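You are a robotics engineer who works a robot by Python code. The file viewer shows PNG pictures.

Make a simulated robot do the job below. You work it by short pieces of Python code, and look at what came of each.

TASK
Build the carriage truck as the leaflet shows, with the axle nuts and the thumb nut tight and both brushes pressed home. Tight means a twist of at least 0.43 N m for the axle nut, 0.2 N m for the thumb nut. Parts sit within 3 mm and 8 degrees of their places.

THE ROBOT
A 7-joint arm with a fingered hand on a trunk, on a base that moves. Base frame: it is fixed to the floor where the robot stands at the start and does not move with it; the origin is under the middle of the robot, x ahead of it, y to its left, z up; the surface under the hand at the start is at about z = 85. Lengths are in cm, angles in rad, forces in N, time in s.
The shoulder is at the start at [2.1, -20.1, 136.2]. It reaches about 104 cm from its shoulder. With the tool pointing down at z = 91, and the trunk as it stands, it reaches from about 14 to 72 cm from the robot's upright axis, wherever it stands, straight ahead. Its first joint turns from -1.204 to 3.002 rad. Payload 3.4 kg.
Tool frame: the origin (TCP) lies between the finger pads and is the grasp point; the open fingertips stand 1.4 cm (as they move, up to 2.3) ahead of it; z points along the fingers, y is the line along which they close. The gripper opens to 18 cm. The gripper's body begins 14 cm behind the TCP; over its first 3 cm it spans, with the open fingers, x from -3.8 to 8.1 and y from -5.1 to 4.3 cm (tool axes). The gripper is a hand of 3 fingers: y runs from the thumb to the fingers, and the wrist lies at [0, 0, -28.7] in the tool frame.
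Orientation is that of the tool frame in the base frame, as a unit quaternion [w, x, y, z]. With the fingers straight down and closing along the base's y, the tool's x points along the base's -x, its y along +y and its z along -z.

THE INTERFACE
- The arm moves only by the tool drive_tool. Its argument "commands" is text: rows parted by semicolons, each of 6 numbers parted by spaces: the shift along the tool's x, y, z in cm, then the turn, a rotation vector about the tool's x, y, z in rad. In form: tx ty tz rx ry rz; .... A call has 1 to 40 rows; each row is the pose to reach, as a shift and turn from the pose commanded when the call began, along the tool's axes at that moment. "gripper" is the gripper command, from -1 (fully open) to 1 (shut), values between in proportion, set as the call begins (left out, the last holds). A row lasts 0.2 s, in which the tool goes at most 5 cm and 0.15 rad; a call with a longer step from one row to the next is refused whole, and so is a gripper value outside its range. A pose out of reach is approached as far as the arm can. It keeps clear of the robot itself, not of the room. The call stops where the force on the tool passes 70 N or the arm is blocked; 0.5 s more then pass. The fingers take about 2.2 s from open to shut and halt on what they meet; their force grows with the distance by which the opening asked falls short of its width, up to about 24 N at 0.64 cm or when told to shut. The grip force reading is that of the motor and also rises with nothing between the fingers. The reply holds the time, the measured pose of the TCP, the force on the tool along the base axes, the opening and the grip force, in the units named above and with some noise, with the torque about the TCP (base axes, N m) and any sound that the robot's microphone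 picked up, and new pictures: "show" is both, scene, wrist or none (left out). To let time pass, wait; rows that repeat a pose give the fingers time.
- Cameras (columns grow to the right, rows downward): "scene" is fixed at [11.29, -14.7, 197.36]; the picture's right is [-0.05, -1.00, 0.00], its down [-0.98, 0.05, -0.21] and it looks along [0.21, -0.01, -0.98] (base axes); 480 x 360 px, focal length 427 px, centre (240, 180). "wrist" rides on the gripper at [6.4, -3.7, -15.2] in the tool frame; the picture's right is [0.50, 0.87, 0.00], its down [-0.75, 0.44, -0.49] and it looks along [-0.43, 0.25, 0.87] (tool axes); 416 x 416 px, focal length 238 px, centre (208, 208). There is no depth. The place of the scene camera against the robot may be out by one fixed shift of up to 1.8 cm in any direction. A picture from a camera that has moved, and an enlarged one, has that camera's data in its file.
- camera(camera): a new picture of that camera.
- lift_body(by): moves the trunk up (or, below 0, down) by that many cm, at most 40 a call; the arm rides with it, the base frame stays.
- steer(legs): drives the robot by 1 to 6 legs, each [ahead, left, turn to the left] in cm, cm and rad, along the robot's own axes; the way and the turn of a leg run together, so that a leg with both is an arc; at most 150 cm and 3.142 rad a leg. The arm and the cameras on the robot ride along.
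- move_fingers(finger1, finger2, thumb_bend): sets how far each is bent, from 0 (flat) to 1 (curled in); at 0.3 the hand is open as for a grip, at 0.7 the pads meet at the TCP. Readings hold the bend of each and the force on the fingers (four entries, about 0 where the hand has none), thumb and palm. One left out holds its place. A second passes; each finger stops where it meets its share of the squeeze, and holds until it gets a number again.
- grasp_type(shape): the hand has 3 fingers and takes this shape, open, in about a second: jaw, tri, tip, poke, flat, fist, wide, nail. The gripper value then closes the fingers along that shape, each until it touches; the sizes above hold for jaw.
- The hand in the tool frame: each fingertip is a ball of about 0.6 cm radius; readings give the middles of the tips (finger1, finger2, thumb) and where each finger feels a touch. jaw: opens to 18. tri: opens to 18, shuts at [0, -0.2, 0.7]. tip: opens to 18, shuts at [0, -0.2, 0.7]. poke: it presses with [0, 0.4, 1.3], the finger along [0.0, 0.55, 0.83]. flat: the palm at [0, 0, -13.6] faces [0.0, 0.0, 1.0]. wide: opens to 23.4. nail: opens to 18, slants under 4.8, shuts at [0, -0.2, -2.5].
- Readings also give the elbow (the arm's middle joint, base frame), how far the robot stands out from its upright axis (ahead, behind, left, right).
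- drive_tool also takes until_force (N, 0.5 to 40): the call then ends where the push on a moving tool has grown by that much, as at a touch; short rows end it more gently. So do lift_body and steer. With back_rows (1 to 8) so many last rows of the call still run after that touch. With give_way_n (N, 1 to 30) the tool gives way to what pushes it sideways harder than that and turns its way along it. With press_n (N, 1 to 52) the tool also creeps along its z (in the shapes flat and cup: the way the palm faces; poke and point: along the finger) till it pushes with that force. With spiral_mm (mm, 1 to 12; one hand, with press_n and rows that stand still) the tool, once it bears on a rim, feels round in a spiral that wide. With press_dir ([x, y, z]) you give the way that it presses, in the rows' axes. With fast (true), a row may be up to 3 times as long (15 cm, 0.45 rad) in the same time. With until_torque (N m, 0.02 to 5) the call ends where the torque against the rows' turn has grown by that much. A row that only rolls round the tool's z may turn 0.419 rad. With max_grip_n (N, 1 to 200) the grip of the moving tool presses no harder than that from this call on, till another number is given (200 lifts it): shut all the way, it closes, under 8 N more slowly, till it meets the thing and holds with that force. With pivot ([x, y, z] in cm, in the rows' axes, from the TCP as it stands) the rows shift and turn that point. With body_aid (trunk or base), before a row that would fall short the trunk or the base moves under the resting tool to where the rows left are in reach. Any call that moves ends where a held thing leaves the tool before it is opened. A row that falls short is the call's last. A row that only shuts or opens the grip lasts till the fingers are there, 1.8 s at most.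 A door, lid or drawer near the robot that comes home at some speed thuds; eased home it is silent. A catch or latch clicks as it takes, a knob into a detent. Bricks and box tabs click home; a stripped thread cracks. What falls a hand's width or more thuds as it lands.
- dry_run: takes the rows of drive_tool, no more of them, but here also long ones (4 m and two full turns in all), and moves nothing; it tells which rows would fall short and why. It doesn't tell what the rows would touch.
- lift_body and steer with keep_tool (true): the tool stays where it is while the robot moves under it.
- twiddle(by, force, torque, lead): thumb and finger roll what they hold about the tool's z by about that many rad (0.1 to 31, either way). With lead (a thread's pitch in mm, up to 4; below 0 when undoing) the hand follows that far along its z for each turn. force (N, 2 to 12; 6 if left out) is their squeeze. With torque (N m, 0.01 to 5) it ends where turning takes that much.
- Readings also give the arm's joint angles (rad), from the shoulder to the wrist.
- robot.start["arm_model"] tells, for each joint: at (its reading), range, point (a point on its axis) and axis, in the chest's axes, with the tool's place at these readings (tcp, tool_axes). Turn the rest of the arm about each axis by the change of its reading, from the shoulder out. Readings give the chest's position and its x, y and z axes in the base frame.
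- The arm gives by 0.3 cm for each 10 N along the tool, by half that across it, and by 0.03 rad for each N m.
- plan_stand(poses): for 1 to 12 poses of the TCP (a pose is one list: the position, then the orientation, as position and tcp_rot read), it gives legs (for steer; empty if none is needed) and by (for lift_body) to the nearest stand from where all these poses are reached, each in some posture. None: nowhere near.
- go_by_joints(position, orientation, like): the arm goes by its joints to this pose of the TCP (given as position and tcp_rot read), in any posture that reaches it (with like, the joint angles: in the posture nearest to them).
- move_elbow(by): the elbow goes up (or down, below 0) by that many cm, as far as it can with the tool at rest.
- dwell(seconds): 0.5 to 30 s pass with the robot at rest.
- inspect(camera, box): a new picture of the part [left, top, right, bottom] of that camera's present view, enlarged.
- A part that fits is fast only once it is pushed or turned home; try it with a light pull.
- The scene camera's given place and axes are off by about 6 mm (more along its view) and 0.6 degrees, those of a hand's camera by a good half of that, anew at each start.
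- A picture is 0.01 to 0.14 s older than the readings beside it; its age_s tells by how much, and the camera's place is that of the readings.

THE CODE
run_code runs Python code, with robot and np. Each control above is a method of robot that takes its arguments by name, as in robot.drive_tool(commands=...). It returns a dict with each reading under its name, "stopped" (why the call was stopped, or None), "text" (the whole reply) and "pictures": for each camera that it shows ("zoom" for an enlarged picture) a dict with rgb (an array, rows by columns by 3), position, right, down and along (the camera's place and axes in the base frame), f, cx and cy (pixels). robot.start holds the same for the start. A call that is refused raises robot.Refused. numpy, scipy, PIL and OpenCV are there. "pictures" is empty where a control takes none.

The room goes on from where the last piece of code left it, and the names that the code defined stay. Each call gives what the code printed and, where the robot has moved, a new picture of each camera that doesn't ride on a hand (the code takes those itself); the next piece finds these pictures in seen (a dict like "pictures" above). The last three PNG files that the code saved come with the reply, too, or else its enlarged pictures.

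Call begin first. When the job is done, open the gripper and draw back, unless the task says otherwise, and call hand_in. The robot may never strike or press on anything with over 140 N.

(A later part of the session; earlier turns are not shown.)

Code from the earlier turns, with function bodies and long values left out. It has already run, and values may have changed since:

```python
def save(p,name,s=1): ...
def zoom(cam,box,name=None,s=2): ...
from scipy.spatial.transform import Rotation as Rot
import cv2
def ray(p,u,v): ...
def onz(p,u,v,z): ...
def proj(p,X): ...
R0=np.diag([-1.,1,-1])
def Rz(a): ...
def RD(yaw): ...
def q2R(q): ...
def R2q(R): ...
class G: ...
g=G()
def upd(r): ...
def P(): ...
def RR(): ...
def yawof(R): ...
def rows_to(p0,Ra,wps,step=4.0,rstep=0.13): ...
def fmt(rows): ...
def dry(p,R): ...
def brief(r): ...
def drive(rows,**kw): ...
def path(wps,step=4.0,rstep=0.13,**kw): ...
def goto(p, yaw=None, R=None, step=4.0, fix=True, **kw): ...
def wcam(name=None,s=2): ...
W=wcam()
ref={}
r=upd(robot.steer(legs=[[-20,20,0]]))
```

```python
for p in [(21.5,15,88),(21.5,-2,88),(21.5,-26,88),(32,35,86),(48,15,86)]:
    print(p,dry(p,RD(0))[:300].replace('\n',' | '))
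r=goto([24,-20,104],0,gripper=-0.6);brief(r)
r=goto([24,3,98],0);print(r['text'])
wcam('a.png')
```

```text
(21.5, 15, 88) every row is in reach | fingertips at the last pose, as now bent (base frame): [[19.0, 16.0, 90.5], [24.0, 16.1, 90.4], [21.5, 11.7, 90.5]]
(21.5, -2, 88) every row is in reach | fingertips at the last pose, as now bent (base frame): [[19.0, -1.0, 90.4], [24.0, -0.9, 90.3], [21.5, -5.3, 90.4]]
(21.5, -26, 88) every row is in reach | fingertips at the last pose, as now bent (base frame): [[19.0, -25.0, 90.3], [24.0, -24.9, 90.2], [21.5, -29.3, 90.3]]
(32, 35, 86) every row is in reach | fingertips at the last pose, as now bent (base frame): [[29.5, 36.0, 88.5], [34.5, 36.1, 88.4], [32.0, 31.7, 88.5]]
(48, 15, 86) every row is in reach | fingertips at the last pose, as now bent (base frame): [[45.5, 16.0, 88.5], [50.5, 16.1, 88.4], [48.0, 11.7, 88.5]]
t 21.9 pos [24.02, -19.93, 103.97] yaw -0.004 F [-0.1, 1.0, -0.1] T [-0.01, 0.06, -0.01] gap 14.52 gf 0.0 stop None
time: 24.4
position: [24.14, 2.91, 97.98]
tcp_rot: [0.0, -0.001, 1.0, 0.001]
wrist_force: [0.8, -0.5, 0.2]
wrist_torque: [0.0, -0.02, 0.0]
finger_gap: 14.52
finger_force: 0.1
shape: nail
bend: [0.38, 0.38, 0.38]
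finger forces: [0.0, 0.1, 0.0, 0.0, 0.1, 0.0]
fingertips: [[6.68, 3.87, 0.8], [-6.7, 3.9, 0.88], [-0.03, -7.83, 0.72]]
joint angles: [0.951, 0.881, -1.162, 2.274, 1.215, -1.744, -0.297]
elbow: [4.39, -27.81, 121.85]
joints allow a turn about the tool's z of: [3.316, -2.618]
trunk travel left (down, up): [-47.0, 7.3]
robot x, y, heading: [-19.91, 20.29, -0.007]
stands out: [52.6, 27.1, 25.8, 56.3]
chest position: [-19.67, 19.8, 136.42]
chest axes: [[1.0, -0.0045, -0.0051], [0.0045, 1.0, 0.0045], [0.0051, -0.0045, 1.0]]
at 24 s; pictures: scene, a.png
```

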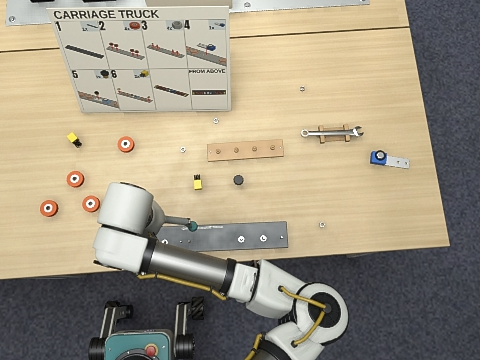

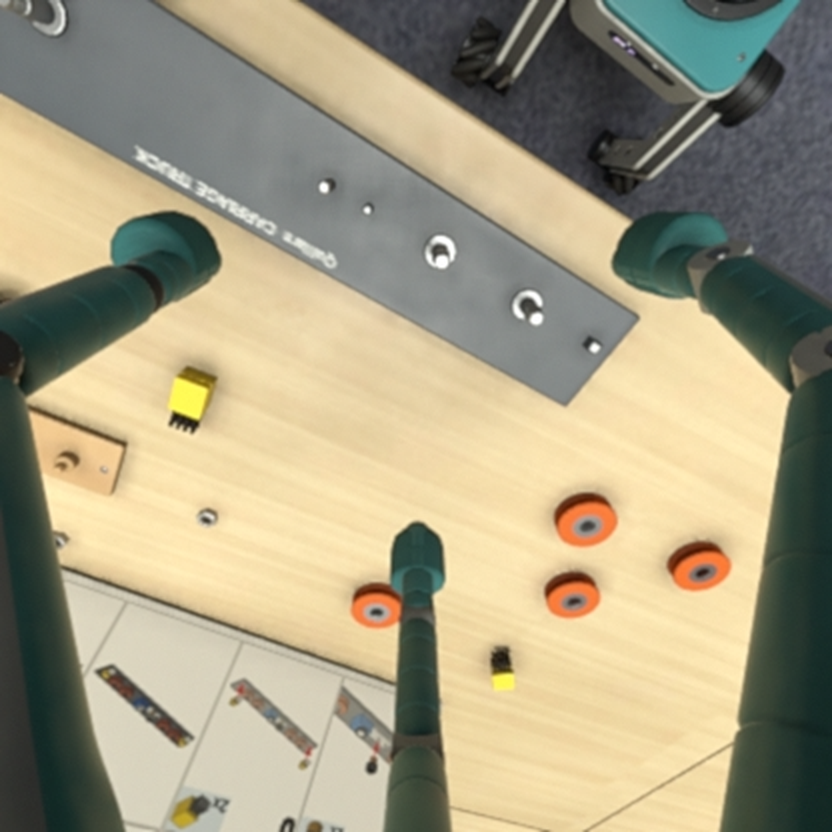

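```python
for i in range(6):
    r=upd(robot.dwell(seconds=0.5)); print(r['position'],r['tcp_rot'],r['wrist_force'],r['wrist_torque'])
for i in range(3):
    p=wcam(); print(p['position'],p['right'],p['along'])
p=zoom('wrist',[140,60,320,240],'a.png'); print({k:v for k,v in p.items() if k!='rgb'},p['rgb'].shape)
print(robot.camera(camera='wrist').keys())
```

```text
[24.14, 2.91, 97.98] [0.0, -0.001, 1.0, 0.001] [0.1, 0.0, -0.6] [0.0, -0.01, 0.03]
[24.13, 2.93, 97.98] [0.0, -0.001, 1.0, 0.001] [-0.5, 0.6, -0.8] [0.01, -0.01, 0.02]
[24.14, 2.93, 97.98] [0.0, -0.001, 1.0, 0.001] [0.1, -0.8, -0.5] [0.01, -0.01, -0.04]
[24.13, 2.92, 97.98] [0.0, -0.001, 1.0, 0.001] [0.9, -0.4, 0.8] [0.01, 0.01, 0.01]
[24.13, 2.91, 97.98] [0.0, -0.001, 1.0, 0.001] [0.2, 0.0, 0.6] [0.02, -0.04, 0.0]
[24.13, 2.91, 97.98] [0.0, -0.001, 1.0, 0.001] [0.3, 0.0, 1.3] [-0.06, 0.03, -0.02]
[ 17.63  -0.99 113.13] [-0.504  0.864  0.004] [ 0.426  0.252 -0.869]
[ 17.63  -0.99 113.13] [-0.504  0.864  0.004] [ 0.426  0.252 -0.869]
[ 17.63  -0.99 113.13] [-0.504  0.864  0.004] [ 0.426  0.252 -0.869]
{'position': array([ 17.63,  -0.99, 113.13]), 'right': array([-0.504,  0.864,  0.004]), 'down': array([0.751, 0.436, 0.495]), 'along': array([ 0.426,  0.252, -0.869]), 'f': 550.1, 'cx': 157.2, 'cy': 342.0, 'age_s': 0.027} (416, 416, 3)
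dict_keys(['stopped', 'text', 'taken', 'pictures'])
at 27 s; pictures: scene, a.png
```

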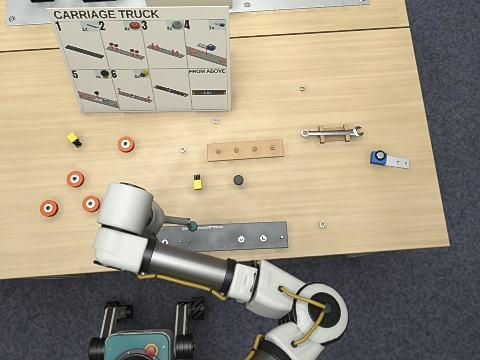

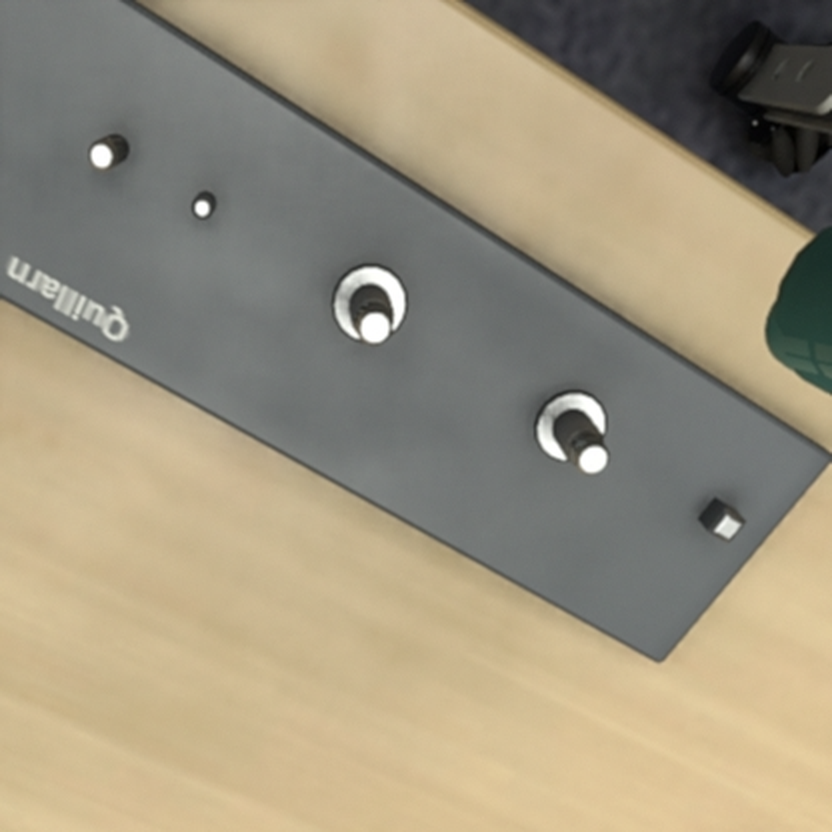

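```python
views=[]
def grab(box=None):
    r=upd(robot.dwell(seconds=0.5))
    p=wcam() if box is None else zoom('wrist',box)
    p=dict(p); p['P']=P(); p['R']=RR(); return p
def boxat(p,X,half):
    u,v=proj(p,X); u=np.clip(u,half,416-half); v=np.clip(v,half,416-half)
    return [u-half,v-half,u+half,v+half]
def zat(X,half,p=None):
    if p is None: p=wcam()
    q=dict(zoom('wrist',boxat(p,X,half))); q['P']=P(); q['R']=RR(); return q
def mosaic(ims,name,cols=3,s=1):
    ims=[i['rgb'] if isinstance(i,dict) else i for i in ims]
    h=max(i.shape[0] for i in ims);w=max(i.shape[1] for i in ims)
    rows=(len(ims)+cols-1)//cols; M=np.zeros((rows*h,min(cols,len(ims))*w,3),np.uint8)
    for k,i in enumerate(ims): M[k//cols*h:k//cols*h+i.shape[0],k%cols*w:k%cols*w+i.shape[1]]=i
    save(M,name,s)
cen=np.array([21.5,6.3,87])
for pos,yaw in [([24,6,94],0),([22,8,93.5],1.2),([20,6,94],2.4),([22,5,101],1.8),([22,6,94],-1.2),([20,6,93.5],-2.3),([20,2,101],-0.6),([16,6,94],0),([21,0,94],0.9)]:
    r=goto(pos,yaw); p=grab(); q=zat(cen,125,p); views.append(q); brief(g.last)
mosaic(views,'a.png')
```

```text
t 29.4 pos [23.83, 6.02, 94.02] yaw 0.002 F [0.1, -1.3, 0.0] T [-0.02, -0.01, 0.03] gap 14.52 gf 0.0 stop None
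t 33.0 pos [22.02, 8.02, 93.46] yaw 1.198 F [-0.4, 0.2, -0.9] T [-0.01, 0.02, -0.01] gap 14.52 gf 0.0 stop None
t 36.5 pos [19.88, 6.03, 93.93] yaw 2.399 F [0.0, -0.5, -0.6] T [0.01, 0.03, 0.01] gap 14.52 gf 0.0 stop None
t 39.0 pos [21.98, 5.0, 100.89] yaw 1.799 F [0.6, -0.1, -0.9] T [0.03, 0.0, 0.0] gap 14.52 gf 0.1 stop None
t 45.3 pos [21.77, 5.9, 93.92] yaw -1.203 F [-0.3, 0.3, 0.7] T [0.0, 0.02, 0.0] gap 14.52 gf 0.0 stop None
t 48.7 pos [19.95, 5.94, 93.44] yaw -2.298 F [-0.7, 0.4, 0.2] T [-0.02, 0.0, 0.01] gap 14.52 gf 0.1 stop None
t 53.0 pos [19.98, 1.82, 100.87] yaw -0.601 F [0.5, -0.1, 0.4] T [0.05, 0.01, 0.03] gap 14.52 gf 0.0 stop None
t 55.5 pos [16.01, 6.02, 94.02] yaw 0.004 F [-0.1, 0.4, -1.3] T [-0.03, -0.02, -0.01] gap 14.52 gf 0.1 stop None
t 58.6 pos [20.97, -0.02, 93.96] yaw 0.898 F [0.5, 0.2, 0.4] T [0.03, 0.01, 0.0] gap 14.52 gf 0.0 stop None
at 59 s; pictures: scene, a.png
```

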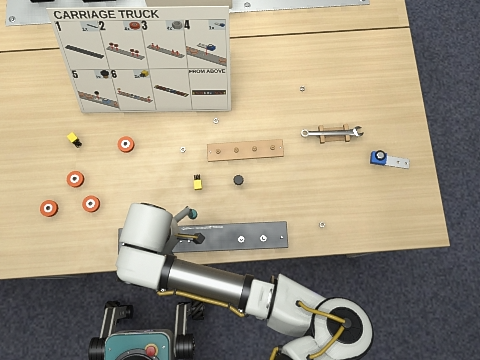

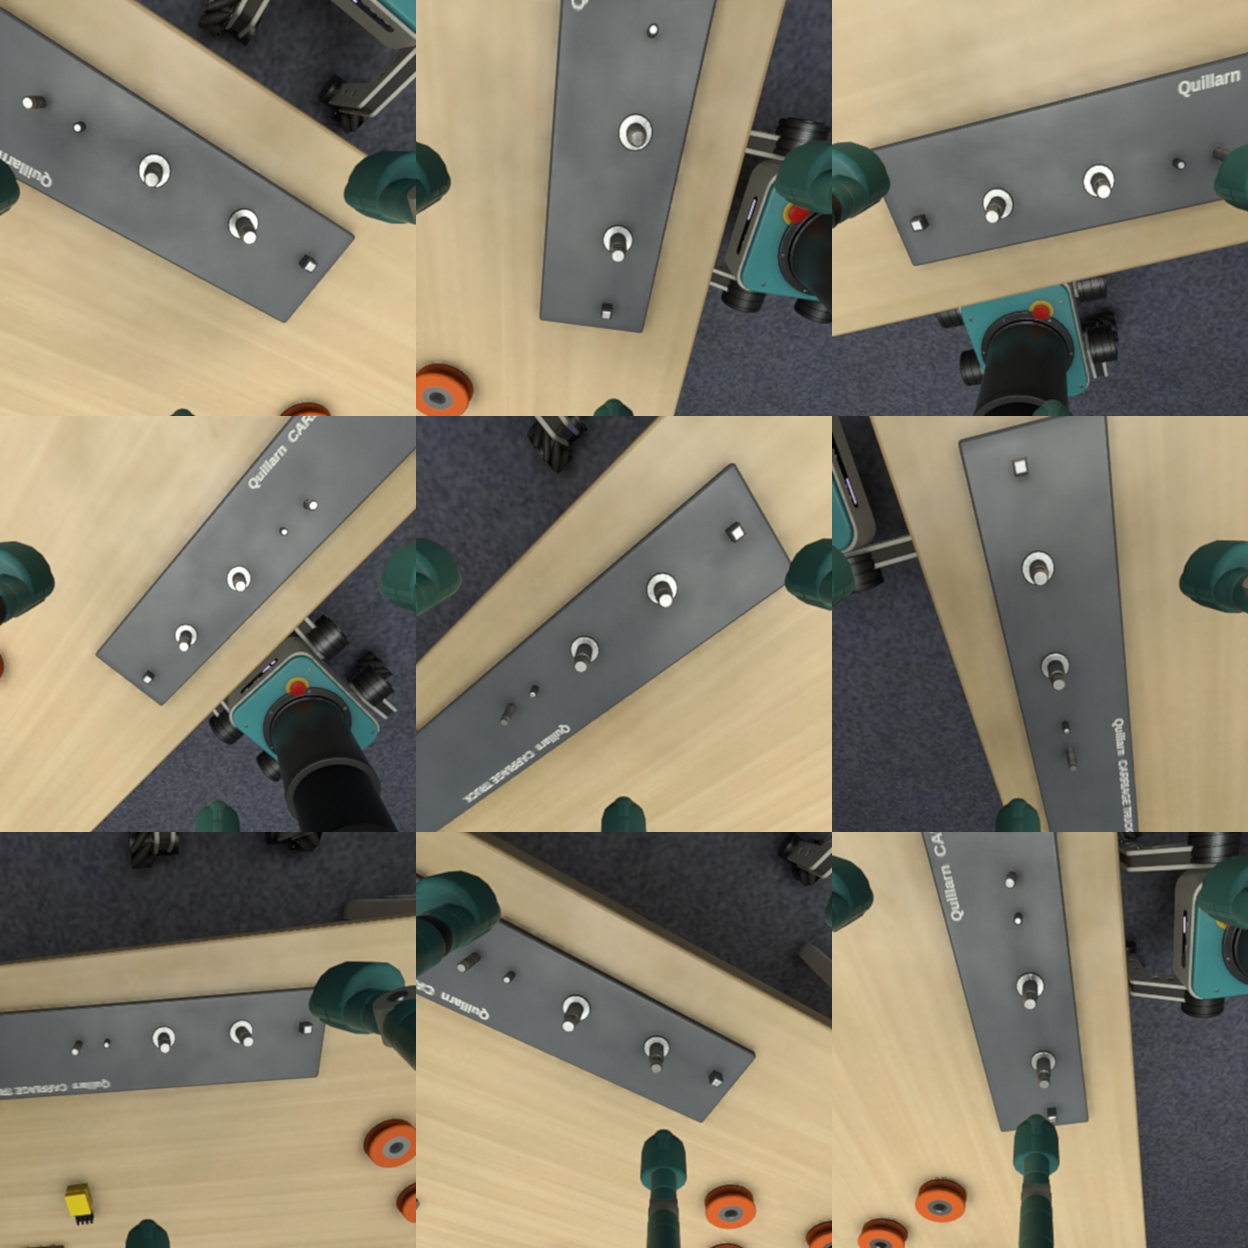

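```python
seeds=[{'stud':(27,102),'pin':(77,127),'ax2':(151,179),'ax1':(250,236),'pegL':(310,265)},
{'pin':(653,30),'ax2':(637,137),'ax1':(618,255),'pegL':(606,314)},
{'pin':(1181,164),'ax2':(1104,191),'ax1':(991,215),'pegL':(917,225)},
{'stud':(313,505),'pin':(284,531),'ax2':(240,585),'ax1':(184,644),'pegL':(147,679)},
{'pin':(532,694),'ax2':(580,665),'ax1':(665,599),'pegL':(738,533)},
{'ax2':(1058,683),'ax1':(1040,577),'pegL':(1020,467)},
{'stud':(75,1051),'pin':(107,1044),'ax2':(164,1047),'ax1':(246,1040),'pegL':(308,1029)},
{'stud':(462,967),'pin':(507,979),'ax2':(568,1025),'ax1':(656,1066),'pegL':(717,1080)},
{'stud':(1009,882),'pin':(1017,919),'ax2':(1029,1001),'ax1':(1044,1082)}]
def refine(im,u,v,rad):
    gray=im.astype(float).mean(2); k=6
    x0,y0=int(u)-10,int(v)-10
    pad=np.pad(gray,12,mode='edge')[y0+12:y0+33,x0+12:x0+33]
    up=cv2.resize(pad,None,fx=k,fy=k,interpolation=cv2.INTER_CUBIC)
    yy,xx=np.mgrid[:up.shape[0],:up.shape[1]]; xx=(xx+.5)/k+x0; yy=(yy+.5)/k+y0
    for it in range(6):
        m=(xx-u)**2+(yy-v)**2<rad**2
        hi=np.percentile(up[m],90); lo=np.percentile(up[m],10)
        w=m&(up>(hi*0.6+lo*0.4)); u,v=xx[w].mean(),yy[w].mean()
    return u,v
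obs=[];pats=[]
for i,s in enumerate(seeds):
    for k,(u,v) in s.items():
        u-=i%3*416; v-=i//3*416
        u,v=refine(views[i]['rgb'],u+.5,v+.5,7 if k[0]=='a' else 5.5)
        obs.append((i,k,u,v))
        M=np.float32([[5,0,70-5*(u-.5)],[0,5,70-5*(v-.5)]]); pa=cv2.warpAffine(views[i]['rgb'],M,(140,140),flags=cv2.INTER_CUBIC); cv2.circle(pa,(70,70),2,(255,0,0),-1); pats.append(pa)
mosaic(pats,'a.png',8)
from scipy.optimize import least_squares
def corr(p,x=None):
    x=g.cal if x is None else x
    C=np.c_[p['right'],p['down'],p['along']]
    U,_,Vt=np.linalg.svd(C); C=U@Vt
    C2=C@Rot.from_rotvec(x[3:6]).as_matrix()
    q=dict(p); q['position']=np.array(p['position'])+C@x[:3]; q['right'],q['down'],q['along']=C2.T; q['f']=p['f']*(1+x[6]); return q
names=['stud','pin','ax2','ax1','pegL']
def res(x):
    out=[]
    for i,k,u,v in obs:
        X=x[7+3*names.index(k):][:3]; out+=list(proj(corr(views[i],x[:7]),X)-[u,v])
    return np.r_[out,x[6]*100]
x0=np.r_[np.zeros(7),21,-2,87,21,0,86,21,4,87,21,10,87,21,15,86]
s=least_squares(res,x0,loss='soft_l1',f_scale=0.5); print(s.x[:7]*[1,1,1,57.3,57.3,57.3,100]); print(s.x[7:].reshape(-1,3)); print(s.fun[:-1].reshape(-1,2).T.round(1)); g.cal=s.x[:7]
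```

```text
[-0.216  2.678 -4.363 -0.841  0.461 -0.282 -0.398]
[[21.807 -3.534 93.58 ]
 [21.788 -1.33  92.492]
 [21.757  2.946 94.214]
 [21.703  8.776 94.242]
 [21.654 13.474 92.499]]
[[ 0.3  0.7  1.   0.7  0.2 -2.8 -1.  -2.5 -2.3  0.8  1.2  0.5 -0.1 -0.2 -0.3  0.1  0.   0.  -0.2  0.   0.3  0.  -0.2 -0.1 -0.   0.   0.1 -0.   0.4
   0.4 -0.3 -0.   0.1  0.2 -0.3 -0.5 -0.3 -0.4 -0.1]
 [-0.3 -0.3 -0.2  0.2 -0.1 -0.   1.5 -0.2 -0.4  0.2 -0.2 -0.  -0.1  0.8  0.7  0.1  0.4  0.4  0.   0.1  0.  -0.   0.4  0.8  0.2 -0.3 -0.5 -0.4 -0.4
  -0.5  1.3  0.9  0.5  0.2  0.1 -1.2 -1.3 -1.7 -1.6]]
at 59 s; pictures: a.png
```

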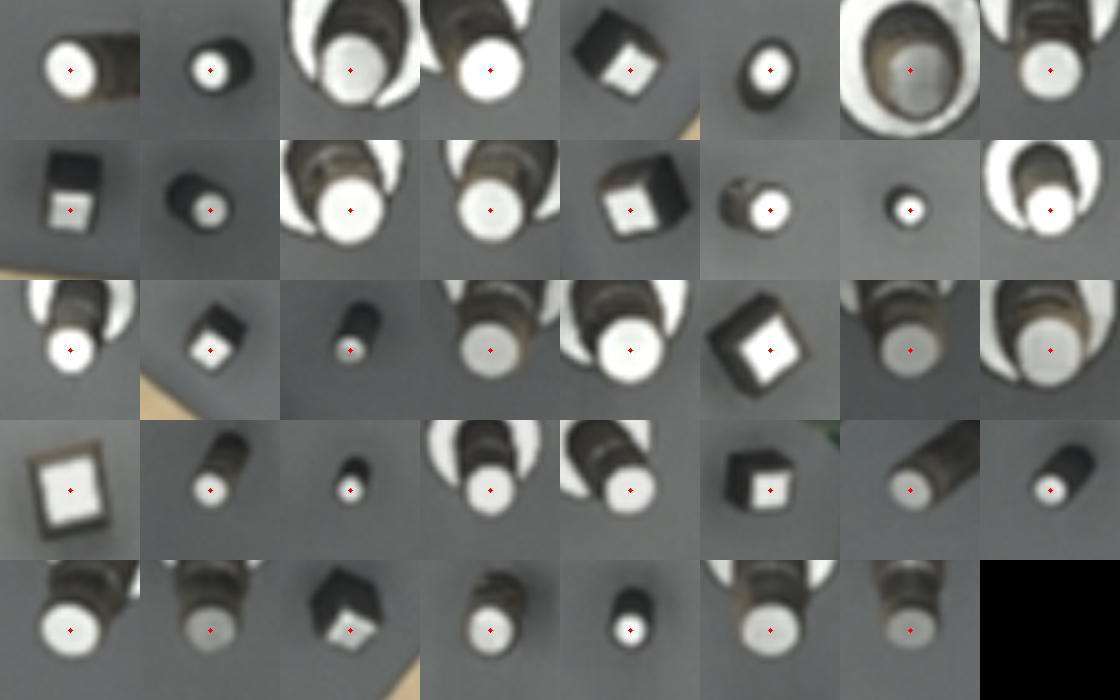

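```python
obs=[o for o in obs if not(o[0]==1 and o[1]=='ax2')]
def res(x):
    out=[]
    for i,k,u,v in obs:
        X=x[7+3*names.index(k):][:3]; out+=list(proj(corr(views[i],x[:7]),X)-[u,v])
    return np.r_[out,x[6]*200,x[:3]/0.6]
s=least_squares(res,x0); print(s.x[:7]*[1,1,1,57.3,57.3,57.3,100]); print(s.x[7:].reshape(-1,3)); 
F=s.fun[:-4].reshape(-1,2)
for i in range(9): print(i,np.array([F[j] for j,o in enumerate(obs) if o[0]==i]).round(1).tolist())
g.cal=s.x[:7]
for v in views: print(v['R'].T@(v['position']-v['P']), v['R'].T@v['along'],v['R'].T@v['right'],v['f'],v['cx'],v['cy'])
```

```text
[-0.248  0.194 -0.126 -0.979  0.538 -0.255 -0.073]
[[21.802 -3.522 88.599]
 [21.767 -1.316 87.58 ]
 [21.754  2.967 89.307]
 [21.687  8.773 89.338]
 [21.637 13.454 87.604]]
0 [[0.4, -0.7], [0.5, -1.0], [1.1, -0.2], [0.7, -0.2], [0.2, -0.6]]
1 [[-1.7, 0.4], [-1.7, 0.2], [-1.7, -0.3]]
2 [[1.1, 0.6], [1.2, 0.0], [0.8, 0.4], [0.2, 0.2]]
3 [[-0.4, 1.0], [-0.1, 1.0], [-0.1, 0.5], [0.1, 0.6], [0.1, 0.5]]
4 [[0.1, -0.1], [0.8, 0.2], [0.9, 0.2], [0.4, 0.2]]
5 [[-0.3, 0.1], [-0.4, 0.8], [-0.4, 0.3]]
6 [[0.3, -0.7], [0.3, -0.9], [0.4, -0.5], [0.7, -0.6], [0.6, -0.8]]
7 [[-0.4, 1.2], [-0.5, 1.0], [-0.1, 0.9], [-0.1, 0.3], [-0.6, 0.1]]
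8 [[-0.8, -1.1], [-0.5, -1.0], [-0.7, -1.1], [-0.3, -1.4]]
[  6.268  -3.767 -15.128] [-0.427  0.249  0.87 ] [ 0.501  0.865 -0.001] 396.1 181.4 321.2
[  6.49   -3.658 -15.237] [-0.427  0.247  0.87 ] [ 0.5    0.866 -0.001] 396.1 196.4 311.2
[  6.386  -3.65  -15.182] [-0.426  0.246  0.871] [0.501 0.866 0.001] 396.1 219.6 312.8
[  6.585  -3.771 -15.233] [-0.429  0.245  0.87 ] [0.499 0.867 0.002] 396.1 216.3 296.2
[  6.414  -3.661 -15.261] [-0.425  0.246  0.871] [ 0.499  0.867 -0.001] 396.1 206.3 292.9
[  6.435  -3.633 -15.183] [-0.425  0.246  0.871] [ 0.5    0.866 -0.001] 396.1 184.7 294.5
[  6.374  -3.631 -15.1  ] [-0.425  0.242  0.872] [0.5   0.866 0.003] 396.1 146.4 299.5
[  6.466  -3.874 -15.165] [-0.425  0.247  0.871] [ 0.499  0.867 -0.002] 396.1 246.3 209.7
[  6.297  -3.607 -15.138] [-0.427  0.246  0.87 ] [0.499 0.867 0.   ] 396.1 203.0 194.7
at 59 s; pictures: none, as the robot has not moved
```

```python
Cm=np.mean([v['R'].T@np.c_[v['right'],v['down'],v['along']] for v in views],0); U,_,Vt=np.linalg.svd(Cm); Cm=U@Vt
tm=np.mean([v['R'].T@(v['position']-v['P']) for v in views],0); print(tm)
def fromtcp(v,a=1,b=1):
    q=dict(v); q['position']=(v['P']+v['R']@tm)*a+(1-a)*v['position']; q['right'],q['down'],q['along']=((v['R']@Cm)*b+(1-b)*np.c_[v['right'],v['down'],v['along']]).T; return q
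for a,b in [(0,0),(1,1),(1,0),(0.5,0.5)]:
    vv=[fromtcp(v,a,b) for v in views]
    def res(x):
        out=[]
        for i,k,u,v in obs:
            X=x[7+3*names.index(k):][:3]; out+=list(proj(corr(vv[i],x[:7]),X)-[u,v])
        return np.r_[out,x[6]*200,x[:3]/0.6]
    s=least_squares(res,x0); print(a,b,np.sqrt(np.mean(s.fun[:-4]**2)),s.x[:7]*[1,1,1,57.3,57.3,57.3,100]); print(s.x[7:].reshape(-1,3))
```

```text
[  6.413  -3.695 -15.181]
0 0 0.7000212450626706 [-0.248  0.194 -0.126 -0.979  0.538 -0.255 -0.073]
[[21.802 -3.522 88.599]
 [21.767 -1.316 87.58 ]
 [21.754  2.967 89.307]
 [21.687  8.773 89.338]
 [21.637 13.454 87.604]]
1 1 0.8873535846624611 [-0.037  0.619 -0.007  0.119 -0.082  0.204  0.022]
[[21.695 -3.524 88.534]
 [21.682 -1.309 87.473]
 [21.69   2.981 89.311]
 [21.693  8.757 89.35 ]
 [21.691 13.432 87.573]]
1 0 0.8822401320801906 [-0.249  0.525 -0.034 -0.061  0.433  0.29   0.028]
[[21.709 -3.519 88.394]
 [21.694 -1.31  87.355]
 [21.698  2.993 89.213]
 [21.69   8.793 89.267]
 [21.673 13.485 87.508]]
0.5 0.5 0.5180978469216326 [-0.143  0.397 -0.045 -0.425  0.231 -0.027 -0.02 ]
[[21.749 -3.521 88.543]
 [21.724 -1.311 87.505]
 [21.722  2.975 89.287]
 [21.689  8.764 89.322]
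 [21.664 13.441 87.566]]
at 59 s; pictures: none, as the robot has not moved
```

```python
r=goto([21.7,6,94],0)
def blob(q,X,rad=16):
    u,v=proj(corr(q),X); gray=q['rgb'].astype(float).mean(2); yy,xx=np.mgrid[:gray.shape[0],:gray.shape[1]]+.5
    for it in range(8):
        m=(xx-u)**2+(yy-v)**2<rad**2; hi=np.percentile(gray[m],90); lo=np.percentile(gray[m],10); w=m&(gray>hi*.6+lo*.4); u,v=xx[w].mean(),yy[w].mean()
    return u,v
pegL=np.array([21.664,13.441,87.566])
g.cal=s.x[:7]
cum=np.zeros(3);p0=wcam(); bx=boxat(p0,pegL,35)
for d in [(0,0,0),(0.1,0,0),(0.1,0,0),(-0.1,0,0),(-0.1,0,0),(0,0.1,0),(0,-0.1,0),(1,0,0),(-1,0,0),(0,0,-2),(0,0,2),(0,0,0)]:
    r=drive([np.r_[d,0,0,0]]); cum+=R0@np.array(d)
    q=zoom('wrist',bx); uv=blob(q,pegL,20); 
    qq=dict(q); qq['position']=p0['position']+cum; 
    for k in('right','down','along'): qq[k]=p0[k]
    print(d,P()-cum,q['position']-cum-R0@tm,r['tcp_rot'],onz(corr(qq),*uv,87.566))
```

```text
(0, 0, 0) [21.77  5.99 94.07] [21.663  5.915 93.959] [0.001, -0.001, 1.0, 0.0] [21.559 13.362 87.566]
(0.1, 0, 0) [21.83  6.   94.09] [21.833  5.855 93.959] [0.001, -0.001, 1.0, 0.0] [21.531 13.365 87.566]
(0.1, 0, 0) [21.79  6.02 94.02] [21.893  6.005 94.059] [0.001, -0.001, 1.0, 0.0] [21.53  13.371 87.566]
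(-0.1, 0, 0) [21.72  5.84 93.93] [21.623  5.775 94.059] [0.001, -0.001, 1.0, 0.0] [21.642 13.492 87.566]
(-0.1, 0, 0) [21.76  5.93 94.05] [21.593  5.795 94.059] [0.001, -0.001, 1.0, 0.0] [21.663 13.528 87.566]
(0, 0.1, 0) [21.72  5.93 94.1 ] [21.703  5.885 94.019] [0.001, -0.001, 1.0, 0.0] [21.612 13.449 87.566]
(0, -0.1, 0) [21.75  5.92 94.2 ] [21.733  5.845 93.999] [0.001, -0.001, 1.0, 0.0] [21.599 13.469 87.566]
(1, 0, 0) [21.74  5.84 94.09] [21.603  5.875 94.059] [0.001, -0.001, 1.0, 0.0] [21.574 13.469 87.566]
(-1, 0, 0) [21.64  5.79 94.15] [21.593  5.855 94.079] [0.001, -0.001, 1.0, 0.0] [21.703 13.442 87.566]
(0, 0, -2) [21.59  5.75 94.32] [21.713  5.735 94.219] [0.001, -0.001, 1.0, 0.0] [21.592 13.553 87.566]
(0, 0, 2) [21.82  5.75 93.96] [21.733  5.645 94.259] [0.0, -0.001, 1.0, 0.0] [21.589 13.605 87.566]
(0, 0, 0) [21.81  5.78 93.95] [21.703  5.655 94.239] [0.001, -0.001, 1.0, 0.0] [21.602 13.577 87.566]
at 68 s; pictures: scene, 157_zoom.png, 159_zoom.png, 161_zoom.png
```

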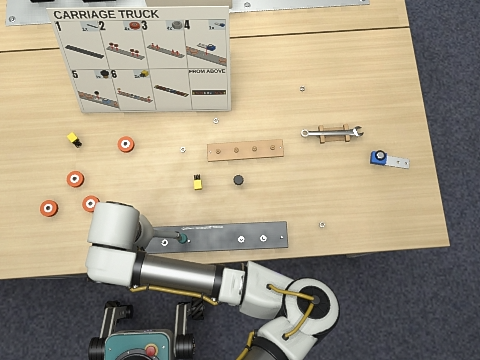

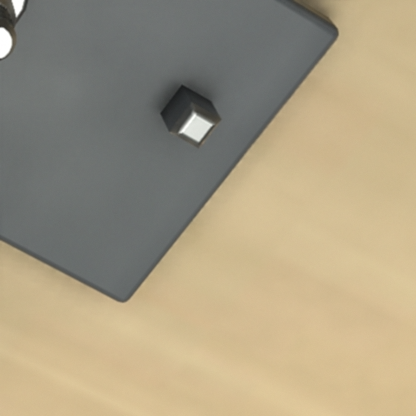

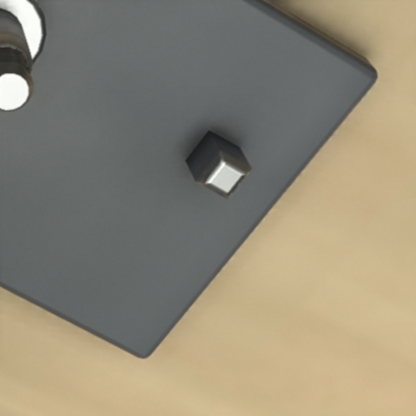

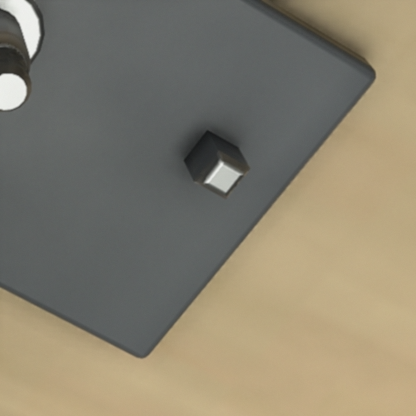

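```python
r=goto([33,8,96],0)
ims=[]
for sh in ('tip','nail'):
    upd(robot.grasp_type(shape=sh))
    for gr in (0.45,0.7,0.85,1.0):
        r=drive([np.zeros(6)],gripper=gr); r=upd(robot.dwell(seconds=0.5)); print(sh,gr,r['finger_gap'],r['fingertips'],r['bend'],r['finger_force'])
        ims.append(zoom('wrist',[128,128,288,288]))
mosaic(ims,'a.png',4)
```

```text
tip 0.45 4.95 [[2.75, 1.62, 0.7], [-2.76, 1.69, 0.71], [-0.06, -3.12, 0.78]] [0.59, 0.59, 0.59] 0.0
tip 0.7 2.68 [[1.78, 0.99, 0.72], [-1.64, 0.98, 0.79], [0.05, -2.03, 0.72]] [0.64, 0.64, 0.64] 0.1
tip 0.85 1.42 [[1.02, 0.65, 0.73], [-1.16, 0.64, 0.69], [-0.01, -1.32, 0.67]] [0.67, 0.67, 0.67] 0.1
tip 1.0 0.0 [[0.4, 0.28, 0.75], [-0.26, 0.28, 0.68], [0.02, -0.18, 0.52]] [0.7, 0.7, 0.72] 24.1
nail 0.45 4.92 [[2.7, 1.5, -2.21], [-2.74, 1.57, -2.33], [0.06, -3.19, -2.32]] [0.63, 0.63, 0.48] 0.0
nail 0.7 2.65 [[1.75, 1.02, -2.46], [-1.7, 0.92, -2.53], [0.01, -2.02, -2.52]] [0.7, 0.7, 0.48] 0.1
nail 0.85 1.35 [[1.21, 0.53, -2.51], [-1.1, 0.6, -2.54], [0.05, -1.35, -2.54]] [0.72, 0.72, 0.48] 0.0
nail 1.0 0.0 [[0.44, 0.3, -2.72], [-0.51, 0.21, -2.66], [0.06, -0.36, -2.58]] [0.75, 0.75, 0.5] 24.5
at 87 s; pictures: scene, a.png
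```

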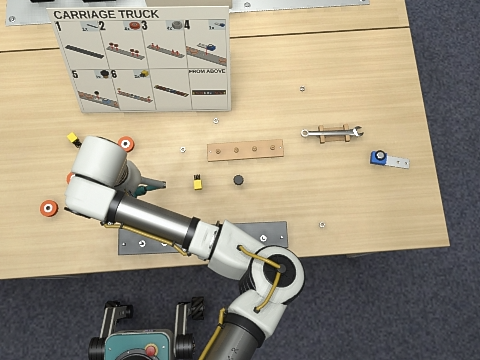

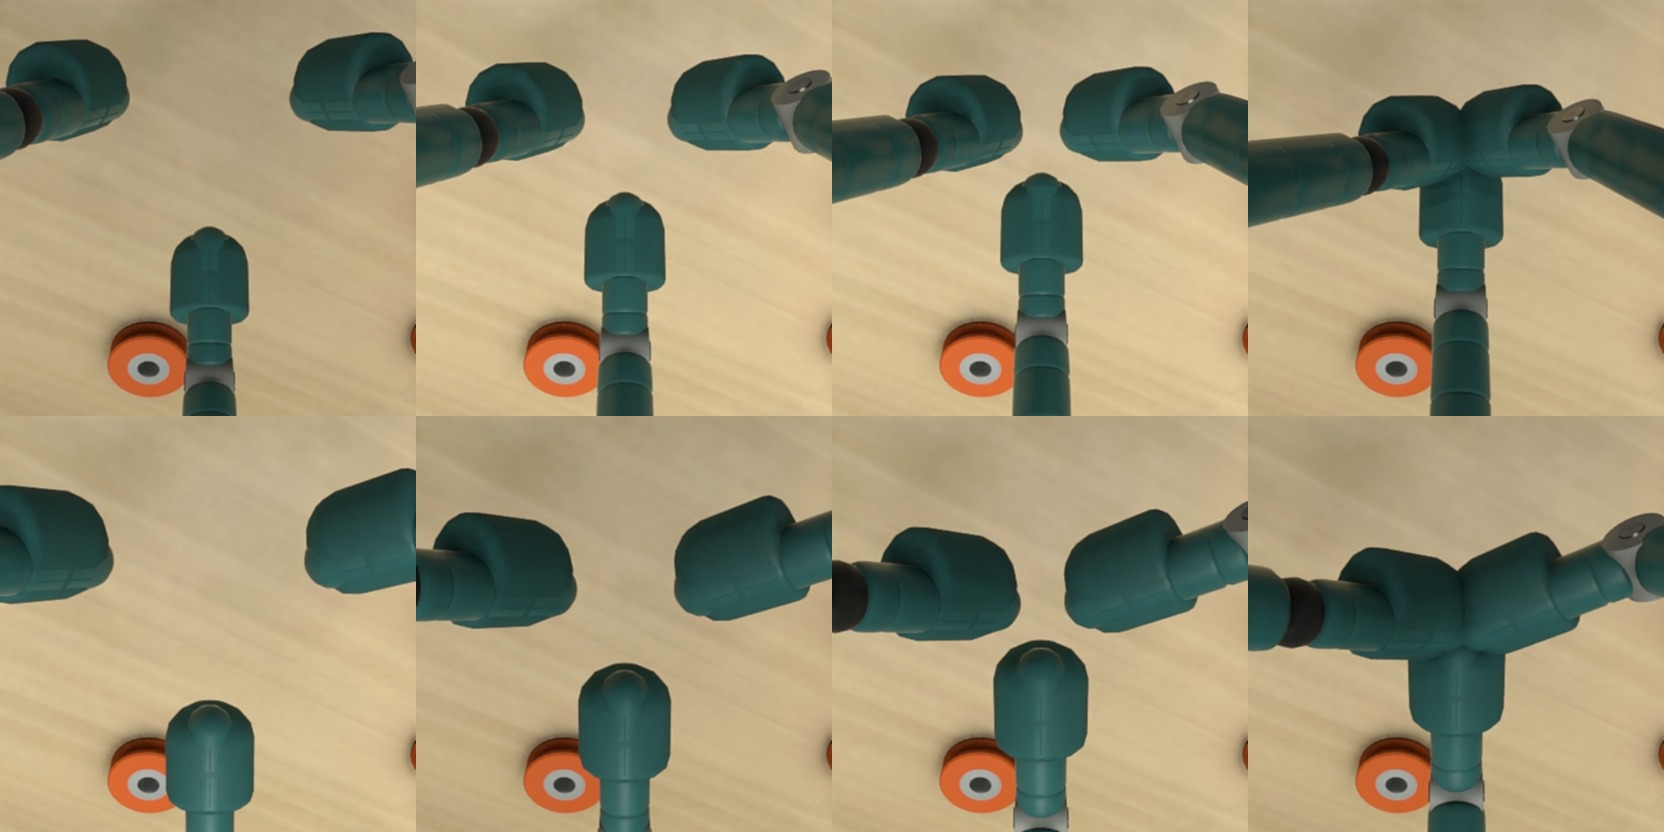

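```python
def gr(gap): return float(np.clip(1-gap/9.0,-1,1))
def grip(gap,**kw): return drive([np.zeros(6)],gripper=gr(gap),**kw)
def down(d,F=3,step=0.25,**kw):
    n=int(np.ceil(d/step)); return drive([[0,0,d*(i+1)/n,0,0,0] for i in range(n)],until_force=F,**kw)
def up(d,step=1.5,**kw):
    n=int(np.ceil(d/step)); return drive([[0,0,-d*(i+1)/n,0,0,0] for i in range(n)],**kw)
upd(robot.grasp_type(shape='tip')); grip(2.7)
r=goto([33,8,88],0); r=down(3,3,0.12); print(r['text']); r=upd(robot.dwell(seconds=1)); brief(r)
up(4)
upd(robot.grasp_type(shape='nail')); grip(2.7)
r=goto([33,8,85],0); r=down(3,3,0.12); brief(r); r=upd(robot.dwell(seconds=1)); brief(r); print(r['fingertips'])
up(8)
```

```text
time: 96.1
position: [32.91, 7.97, 86.33]
tcp_rot: [-0.001, -0.002, 1.0, 0.001]
wrist_force: [0.4, -0.2, 0.7]
wrist_torque: [0.02, -0.02, -0.01]
finger_gap: 2.71
finger_force: 0.1
shape: tip
bend: [0.64, 0.64, 0.64]
finger forces: [0.0, 1.0, 0.1, 0.0, 0.0, 0.0]
fingertips: [[1.67, 1.01, 0.72], [-1.7, 1.07, 0.71], [-0.05, -1.94, 0.67]]
touch: [-, [-1.79, 0.9, 1.53], -]
joint angles: [0.972, 0.63, -1.361, 1.822, 1.066, -1.534, -0.428]
elbow: [9.58, -19.76, 118.19]
joints allow a turn about the tool's z of: [4.014, -2.618]
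trunk travel left (down, up): [-47.0, 7.3]
robot x, y, heading: [-19.91, 20.3, -0.007]
stands out: [59.4, 27.1, 25.8, 48.1]
chest position: [-19.49, 20.06, 136.37]
chest axes: [[1.0, -0.0046, -0.0055], [0.0046, 1.0, 0.0036], [0.0055, -0.0037, 1.0]]
stopped in row 14: the force on the tool changed by as much as was asked; the commanded pose now lies on the row's line, as far along as the tool got
t 97.1 pos [32.91, 7.97, 86.33] yaw 0.004 F [0.2, -0.8, 1.3] T [-0.03, -0.04, 0.0] gap 2.71 gf 0.0 stop None
t 107.5 pos [33.12, 7.89, 83.3] yaw -0.006 F [-0.2, -0.9, 2.3] T [-0.05, -0.01, -0.01] gap 2.7 gf 0.0 stop stopped in row 17: the force on the tool changed by as much as was asked; the commanded pose now lies on the row's line, as far along as the tool got
t 108.5 pos [33.03, 7.99, 83.26] yaw -0.006 F [-0.4, -1.3, 0.8] T [-0.03, 0.02, 0.02] gap 2.66 gf 0.2 stop None
[[1.64, 0.98, -2.54], [-1.67, 1.04, -2.44], [-0.05, -1.99, -2.48]]
at 110 s; pictures: scene
```

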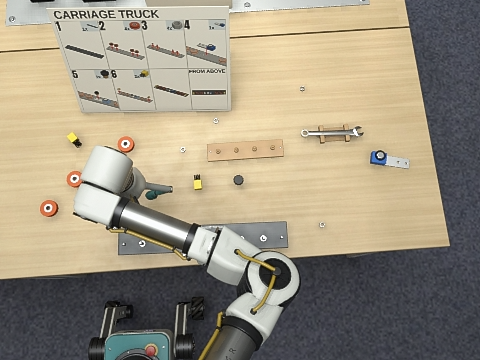

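```python
ZT=85.0
def cam(q): return corr(fromtcp(q,0.5,0.5))
upd(robot.grasp_type(shape='tip')); grip(10)
r=goto([33,22.5,92],0)
A=grab(); 
qa=zat([33,22.5,86],50,A); 
r=goto([29,18,92],0); B=grab(); qb=zat([33,22.5,86],50,B)
qc=zat([21.7,8.8,87.5],50,B) 
mosaic([qa,qb,A,B],'a.png',2)
```

```text
at 118 s; pictures: scene, a.png
```

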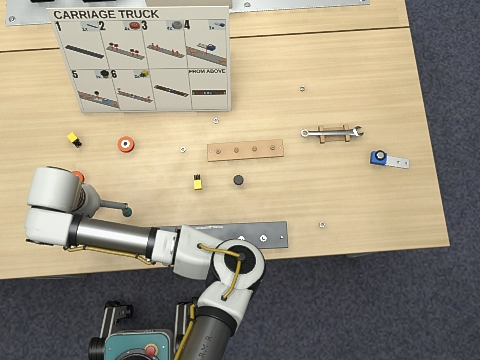

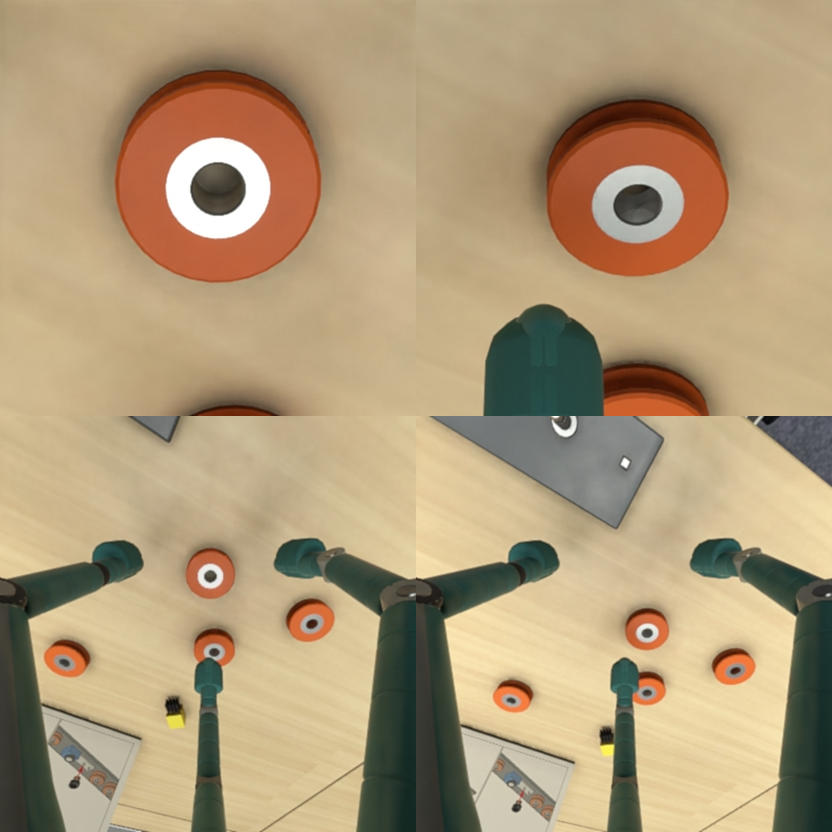

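```python
def tri(lst):
    Am=np.zeros((3,3));b=np.zeros(3)
    for q,uv in lst:
        o,d=ray(q,*uv); M=np.eye(3)-np.outer(d,d); Am+=M;b+=M@o
    X=np.linalg.solve(Am,b); return X,[ (proj(q,X)-uv).round(1) for q,uv in lst]
X,e=tri([(cam(qa),(218,188.5)),(cam(qb),(638-416,204.5))]); print(X,e)
c=cam(qa)
print('outer',np.linalg.norm(onz(c,115,184,X[2]-.1)-onz(c,321,184,X[2]-.1)),'hub',np.linalg.norm(onz(c,165.5,188,X[2])-onz(c,270.5,188,X[2])),'bore',np.linalg.norm(onz(c,190.5,188,X[2])-onz(c,246,188,X[2])))
for nm,ua,ub in [('w1',(64,662),(511,700)),('w2',(214,651),(648,692)),('w4',(312,623),(736,670))]:
    print(nm,onz(cam(A),ua[0],ua[1]-416,X[2]),onz(cam(B),ub[0]-416,ub[1]-416,X[2]))
def rect(q,c,z,half=2.5,n=400):
    # top view of the plane z; up = +x, right = -y
    s=np.linspace(half,-half,n); XX,YY=np.meshgrid(c[0]+s,c[1]+s,indexing='ij')
    D=np.stack([XX,YY,np.full_like(XX,z)],-1)-q['position']; dz=D@q['along']
    U=q['cx']+q['f']*(D@q['right'])/dz-.5; V=q['cy']+q['f']*(D@q['down'])/dz-.5
    return cv2.remap(q['rgb'],U.astype(np.float32),V.astype(np.float32),cv2.INTER_CUBIC)
def unrect(c,half,n,u,v): return np.array([c[0]+half-v*2*half/(n-1),c[1]+half-u*2*half/(n-1)])
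r=goto([15,6,91],0); q=grab(); q1=zat([21.7,8.76,87.6],35,q); q2=zat([21.7,13.4,86.8],35,q); q3=zat([21.7,2.9,87.6],35,q); q4=zat([21.7,-2.4,87],35,q)
mosaic([q1,q2,q3,q4],'a.png',2,1.3)
```

```text
[32.651 22.365 87.521] [array([ 0.1, -0. ]), array([-0.1,  0. ])]
outer 4.299418643282864 hub 2.18504771735084 bore 1.1549555479014617
w1 [48.51  13.613 87.521] [48.479 13.57  87.521]
w2 [39.368 26.698 87.521] [39.323 26.802 87.521]
w4 [31.803 33.21  87.521] [31.778 33.259 87.521]
at 121 s; pictures: scene, a.png
```

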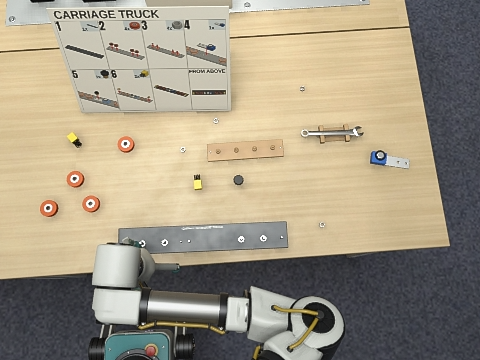

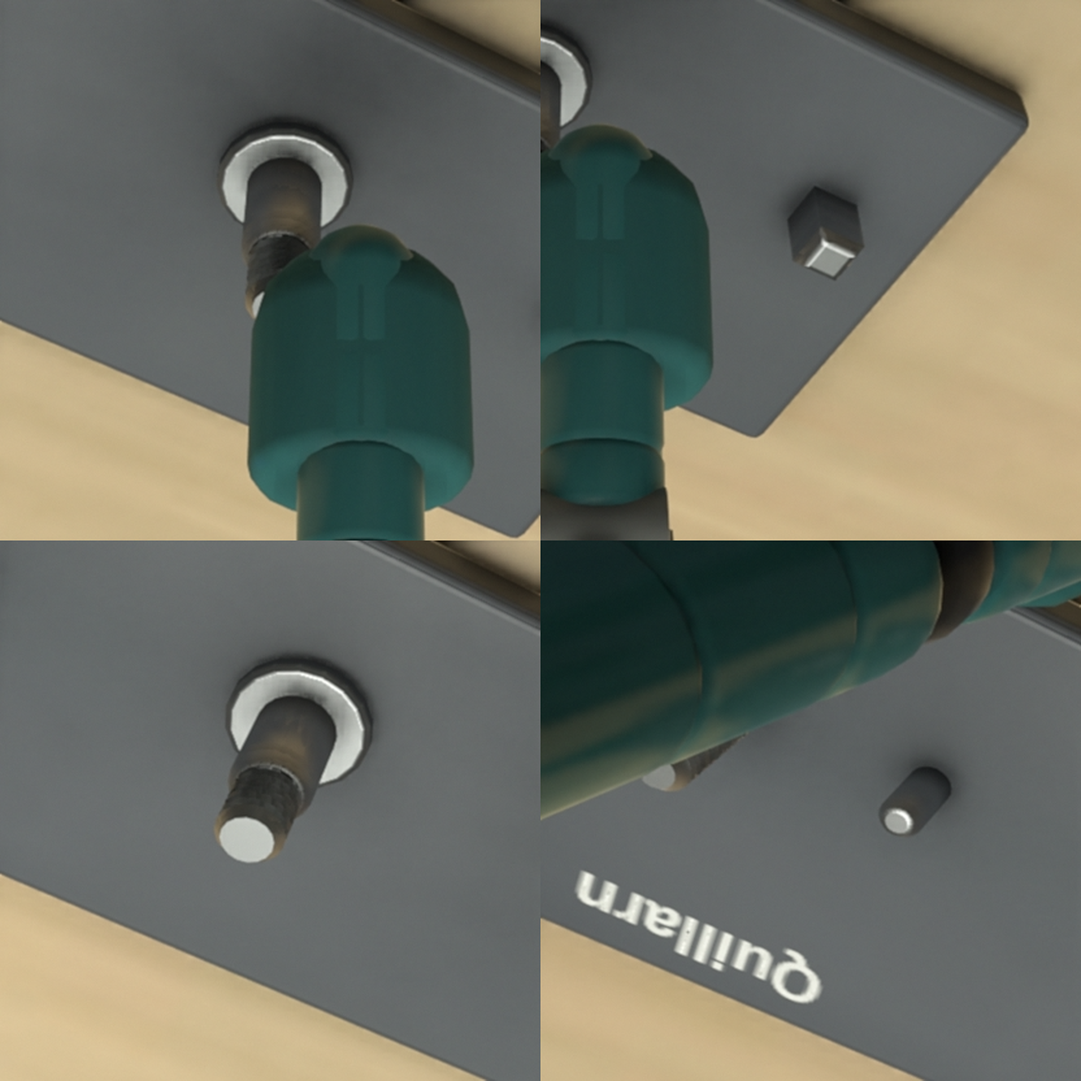

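```python
up(4)
near={0:(354,236),1:(227,332),2:(82,264),3:(161,289),4:(318,48),5:(128,25),7:(339,221),8:(255,288)}
far={0:(285,321),1:(124,318),3:(96,239),6:(318,244),7:(287,289),8:(170,299)}
for d in (near,far): print(tri([(cam(views[i]),uv) for i,uv in d.items()]))
im=[]
for q in (A,):
    c=cam(q); I=cv2.resize(q['rgb'],None,fx=3,fy=3,interpolation=cv2.INTER_CUBIC)
    for t in g.last['fingertips']:
        uv=proj(c,q['P']+q['R']@np.array(t)); cv2.circle(I,tuple(int(3*x) for x in uv),int(3*238*0.6/16.5),(255,0,0),1)
    save(I[300:900,200:1050],'a.png')
print(g.last['fingertips'])
```

```text
(array([19.045, 15.103, 86.228]), [array([-1.1,  0.1]), array([-2.6, -1.3]), array([0.6, 0.9]), array([0.6, 0.6]), array([ 0. , -1.5]), array([-1. , -0.8]), array([-0.1,  1.3]), array([ 0.9, -0.2])])
(array([25.868, 15.193, 86.244]), [array([-0.6,  0.7]), array([-0.3,  0.7]), array([-0.6,  0.8]), array([-0.3, -1.4]), array([-1.2, -0.2]), array([ 0. , -0.1])])
[[4.93, 2.84, 0.66], [-4.94, 2.75, 0.78], [0.03, -5.6, 0.68]]
at 122 s; pictures: scene, a.png
```

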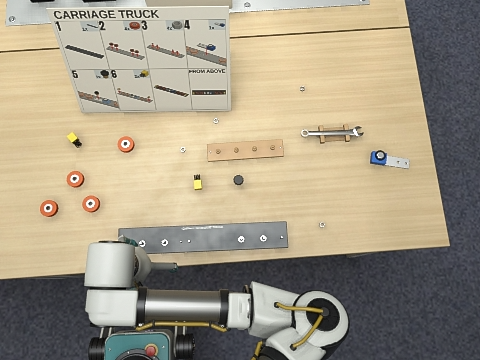

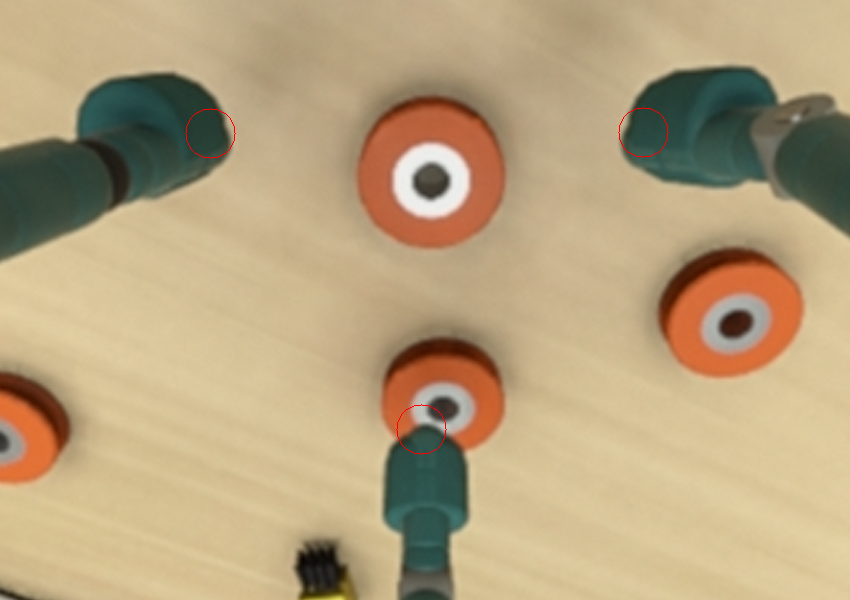

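```python
grip(14.5)
nv=[]
cen=np.array([21.7,6.3,87.5])
for yaw,rv,off in [(0,(0,.45,0),(0,0,9)),(0,(0,-.35,0),(0,0,10)),(0,(.35,0,0),(0,0,10)),(0,(-.35,0,0),(0,0,10)),(1.5,(.3,.2,0),(0,0,10)),(1.5,(-.3,-.2,0),(0,0,10)),(-1.0,(.3,-.2,0),(0,0,10)),(-1.0,(-.3,.2,0),(0,0,10))]:
    R=Rot.from_rotvec(rv).as_matrix()@RD(yaw); pos=cen-R[:,2]*off[2]+R@np.array([-3,1.7,0])
    pos[2]=max(pos[2],97)
    t=dry(pos,R)
    if not t.startswith('every'): print(t[:200]); continue
    r=goto(pos,R=R,fix=False); g.yaw=yaw; p=grab(); nv.append(zat(cen,125,p)); brief(g.last)
goto([24,-8,96],R=RD(0)); g.yaw=0
mosaic(nv,'a.png')
grip(1.4); goto([23.5,-9.5,88.5],0); r=down(2.5,3,0.12); brief(r); brief(upd(robot.dwell(seconds=0.5))); up(7)
```

```text
t 125.2 pos [28.27, 8.16, 96.69] yaw -0.002 F [0.3, 0.0, 0.3] T [0.0, 0.01, 0.02] gap 14.62 gf 0.0 stop None
would fall short: row 2 (row 2: joint 4 at its end (1 is at the shoulder); short by 0.5 cm and 0.052 rad; another posture of the arm reaches the last pose; with body_aid the robot looks for a place fr
t 128.2 pos [24.79, 4.26, 97.51] yaw 0.004 F [0.0, 0.0, 0.0] T [-0.01, -0.02, 0.0] gap 14.62 gf 0.1 stop None
t 131.4 pos [24.65, 11.83, 97.28] yaw -0.002 F [0.8, -0.1, 0.3] T [0.0, 0.02, 0.05] gap 14.62 gf 0.1 stop None
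t 135.7 pos [22.39, 5.87, 97.94] yaw 1.464 F [0.3, -0.4, -0.9] T [0.0, -0.01, 0.0] gap 14.62 gf 0.0 stop None
t 138.0 pos [18.18, 12.13, 97.14] yaw 1.474 F [-0.2, -0.3, -0.5] T [0.01, -0.02, 0.02] gap 14.62 gf 0.0 stop None
t 143.1 pos [22.76, 1.83, 96.92] yaw -0.976 F [0.1, -0.3, 0.3] T [-0.02, -0.03, -0.01] gap 14.62 gf 0.0 stop None
t 145.5 pos [26.72, 7.62, 96.94] yaw -0.978 F [-0.8, -1.5, 0.7] T [0.01, -0.01, 0.0] gap 14.62 gf 0.0 stop None
t 155.7 pos [23.48, -9.64, 87.17] yaw -0.008 F [-0.8, 0.1, 0.3] T [-0.05, -0.02, 0.03] gap 1.56 gf 0.0 stop stopped in row 14: the force on the tool changed by as much as was asked; the commanded pose now lies on the row's line, as far along as the tool got
t 156.2 pos [23.6, -9.53, 87.27] yaw -0.008 F [0.0, -0.5, 2.9] T [-0.05, 0.01, 0.01] gap 1.32 gf 0.0 stop None
at 158 s; pictures: scene, a.png
```

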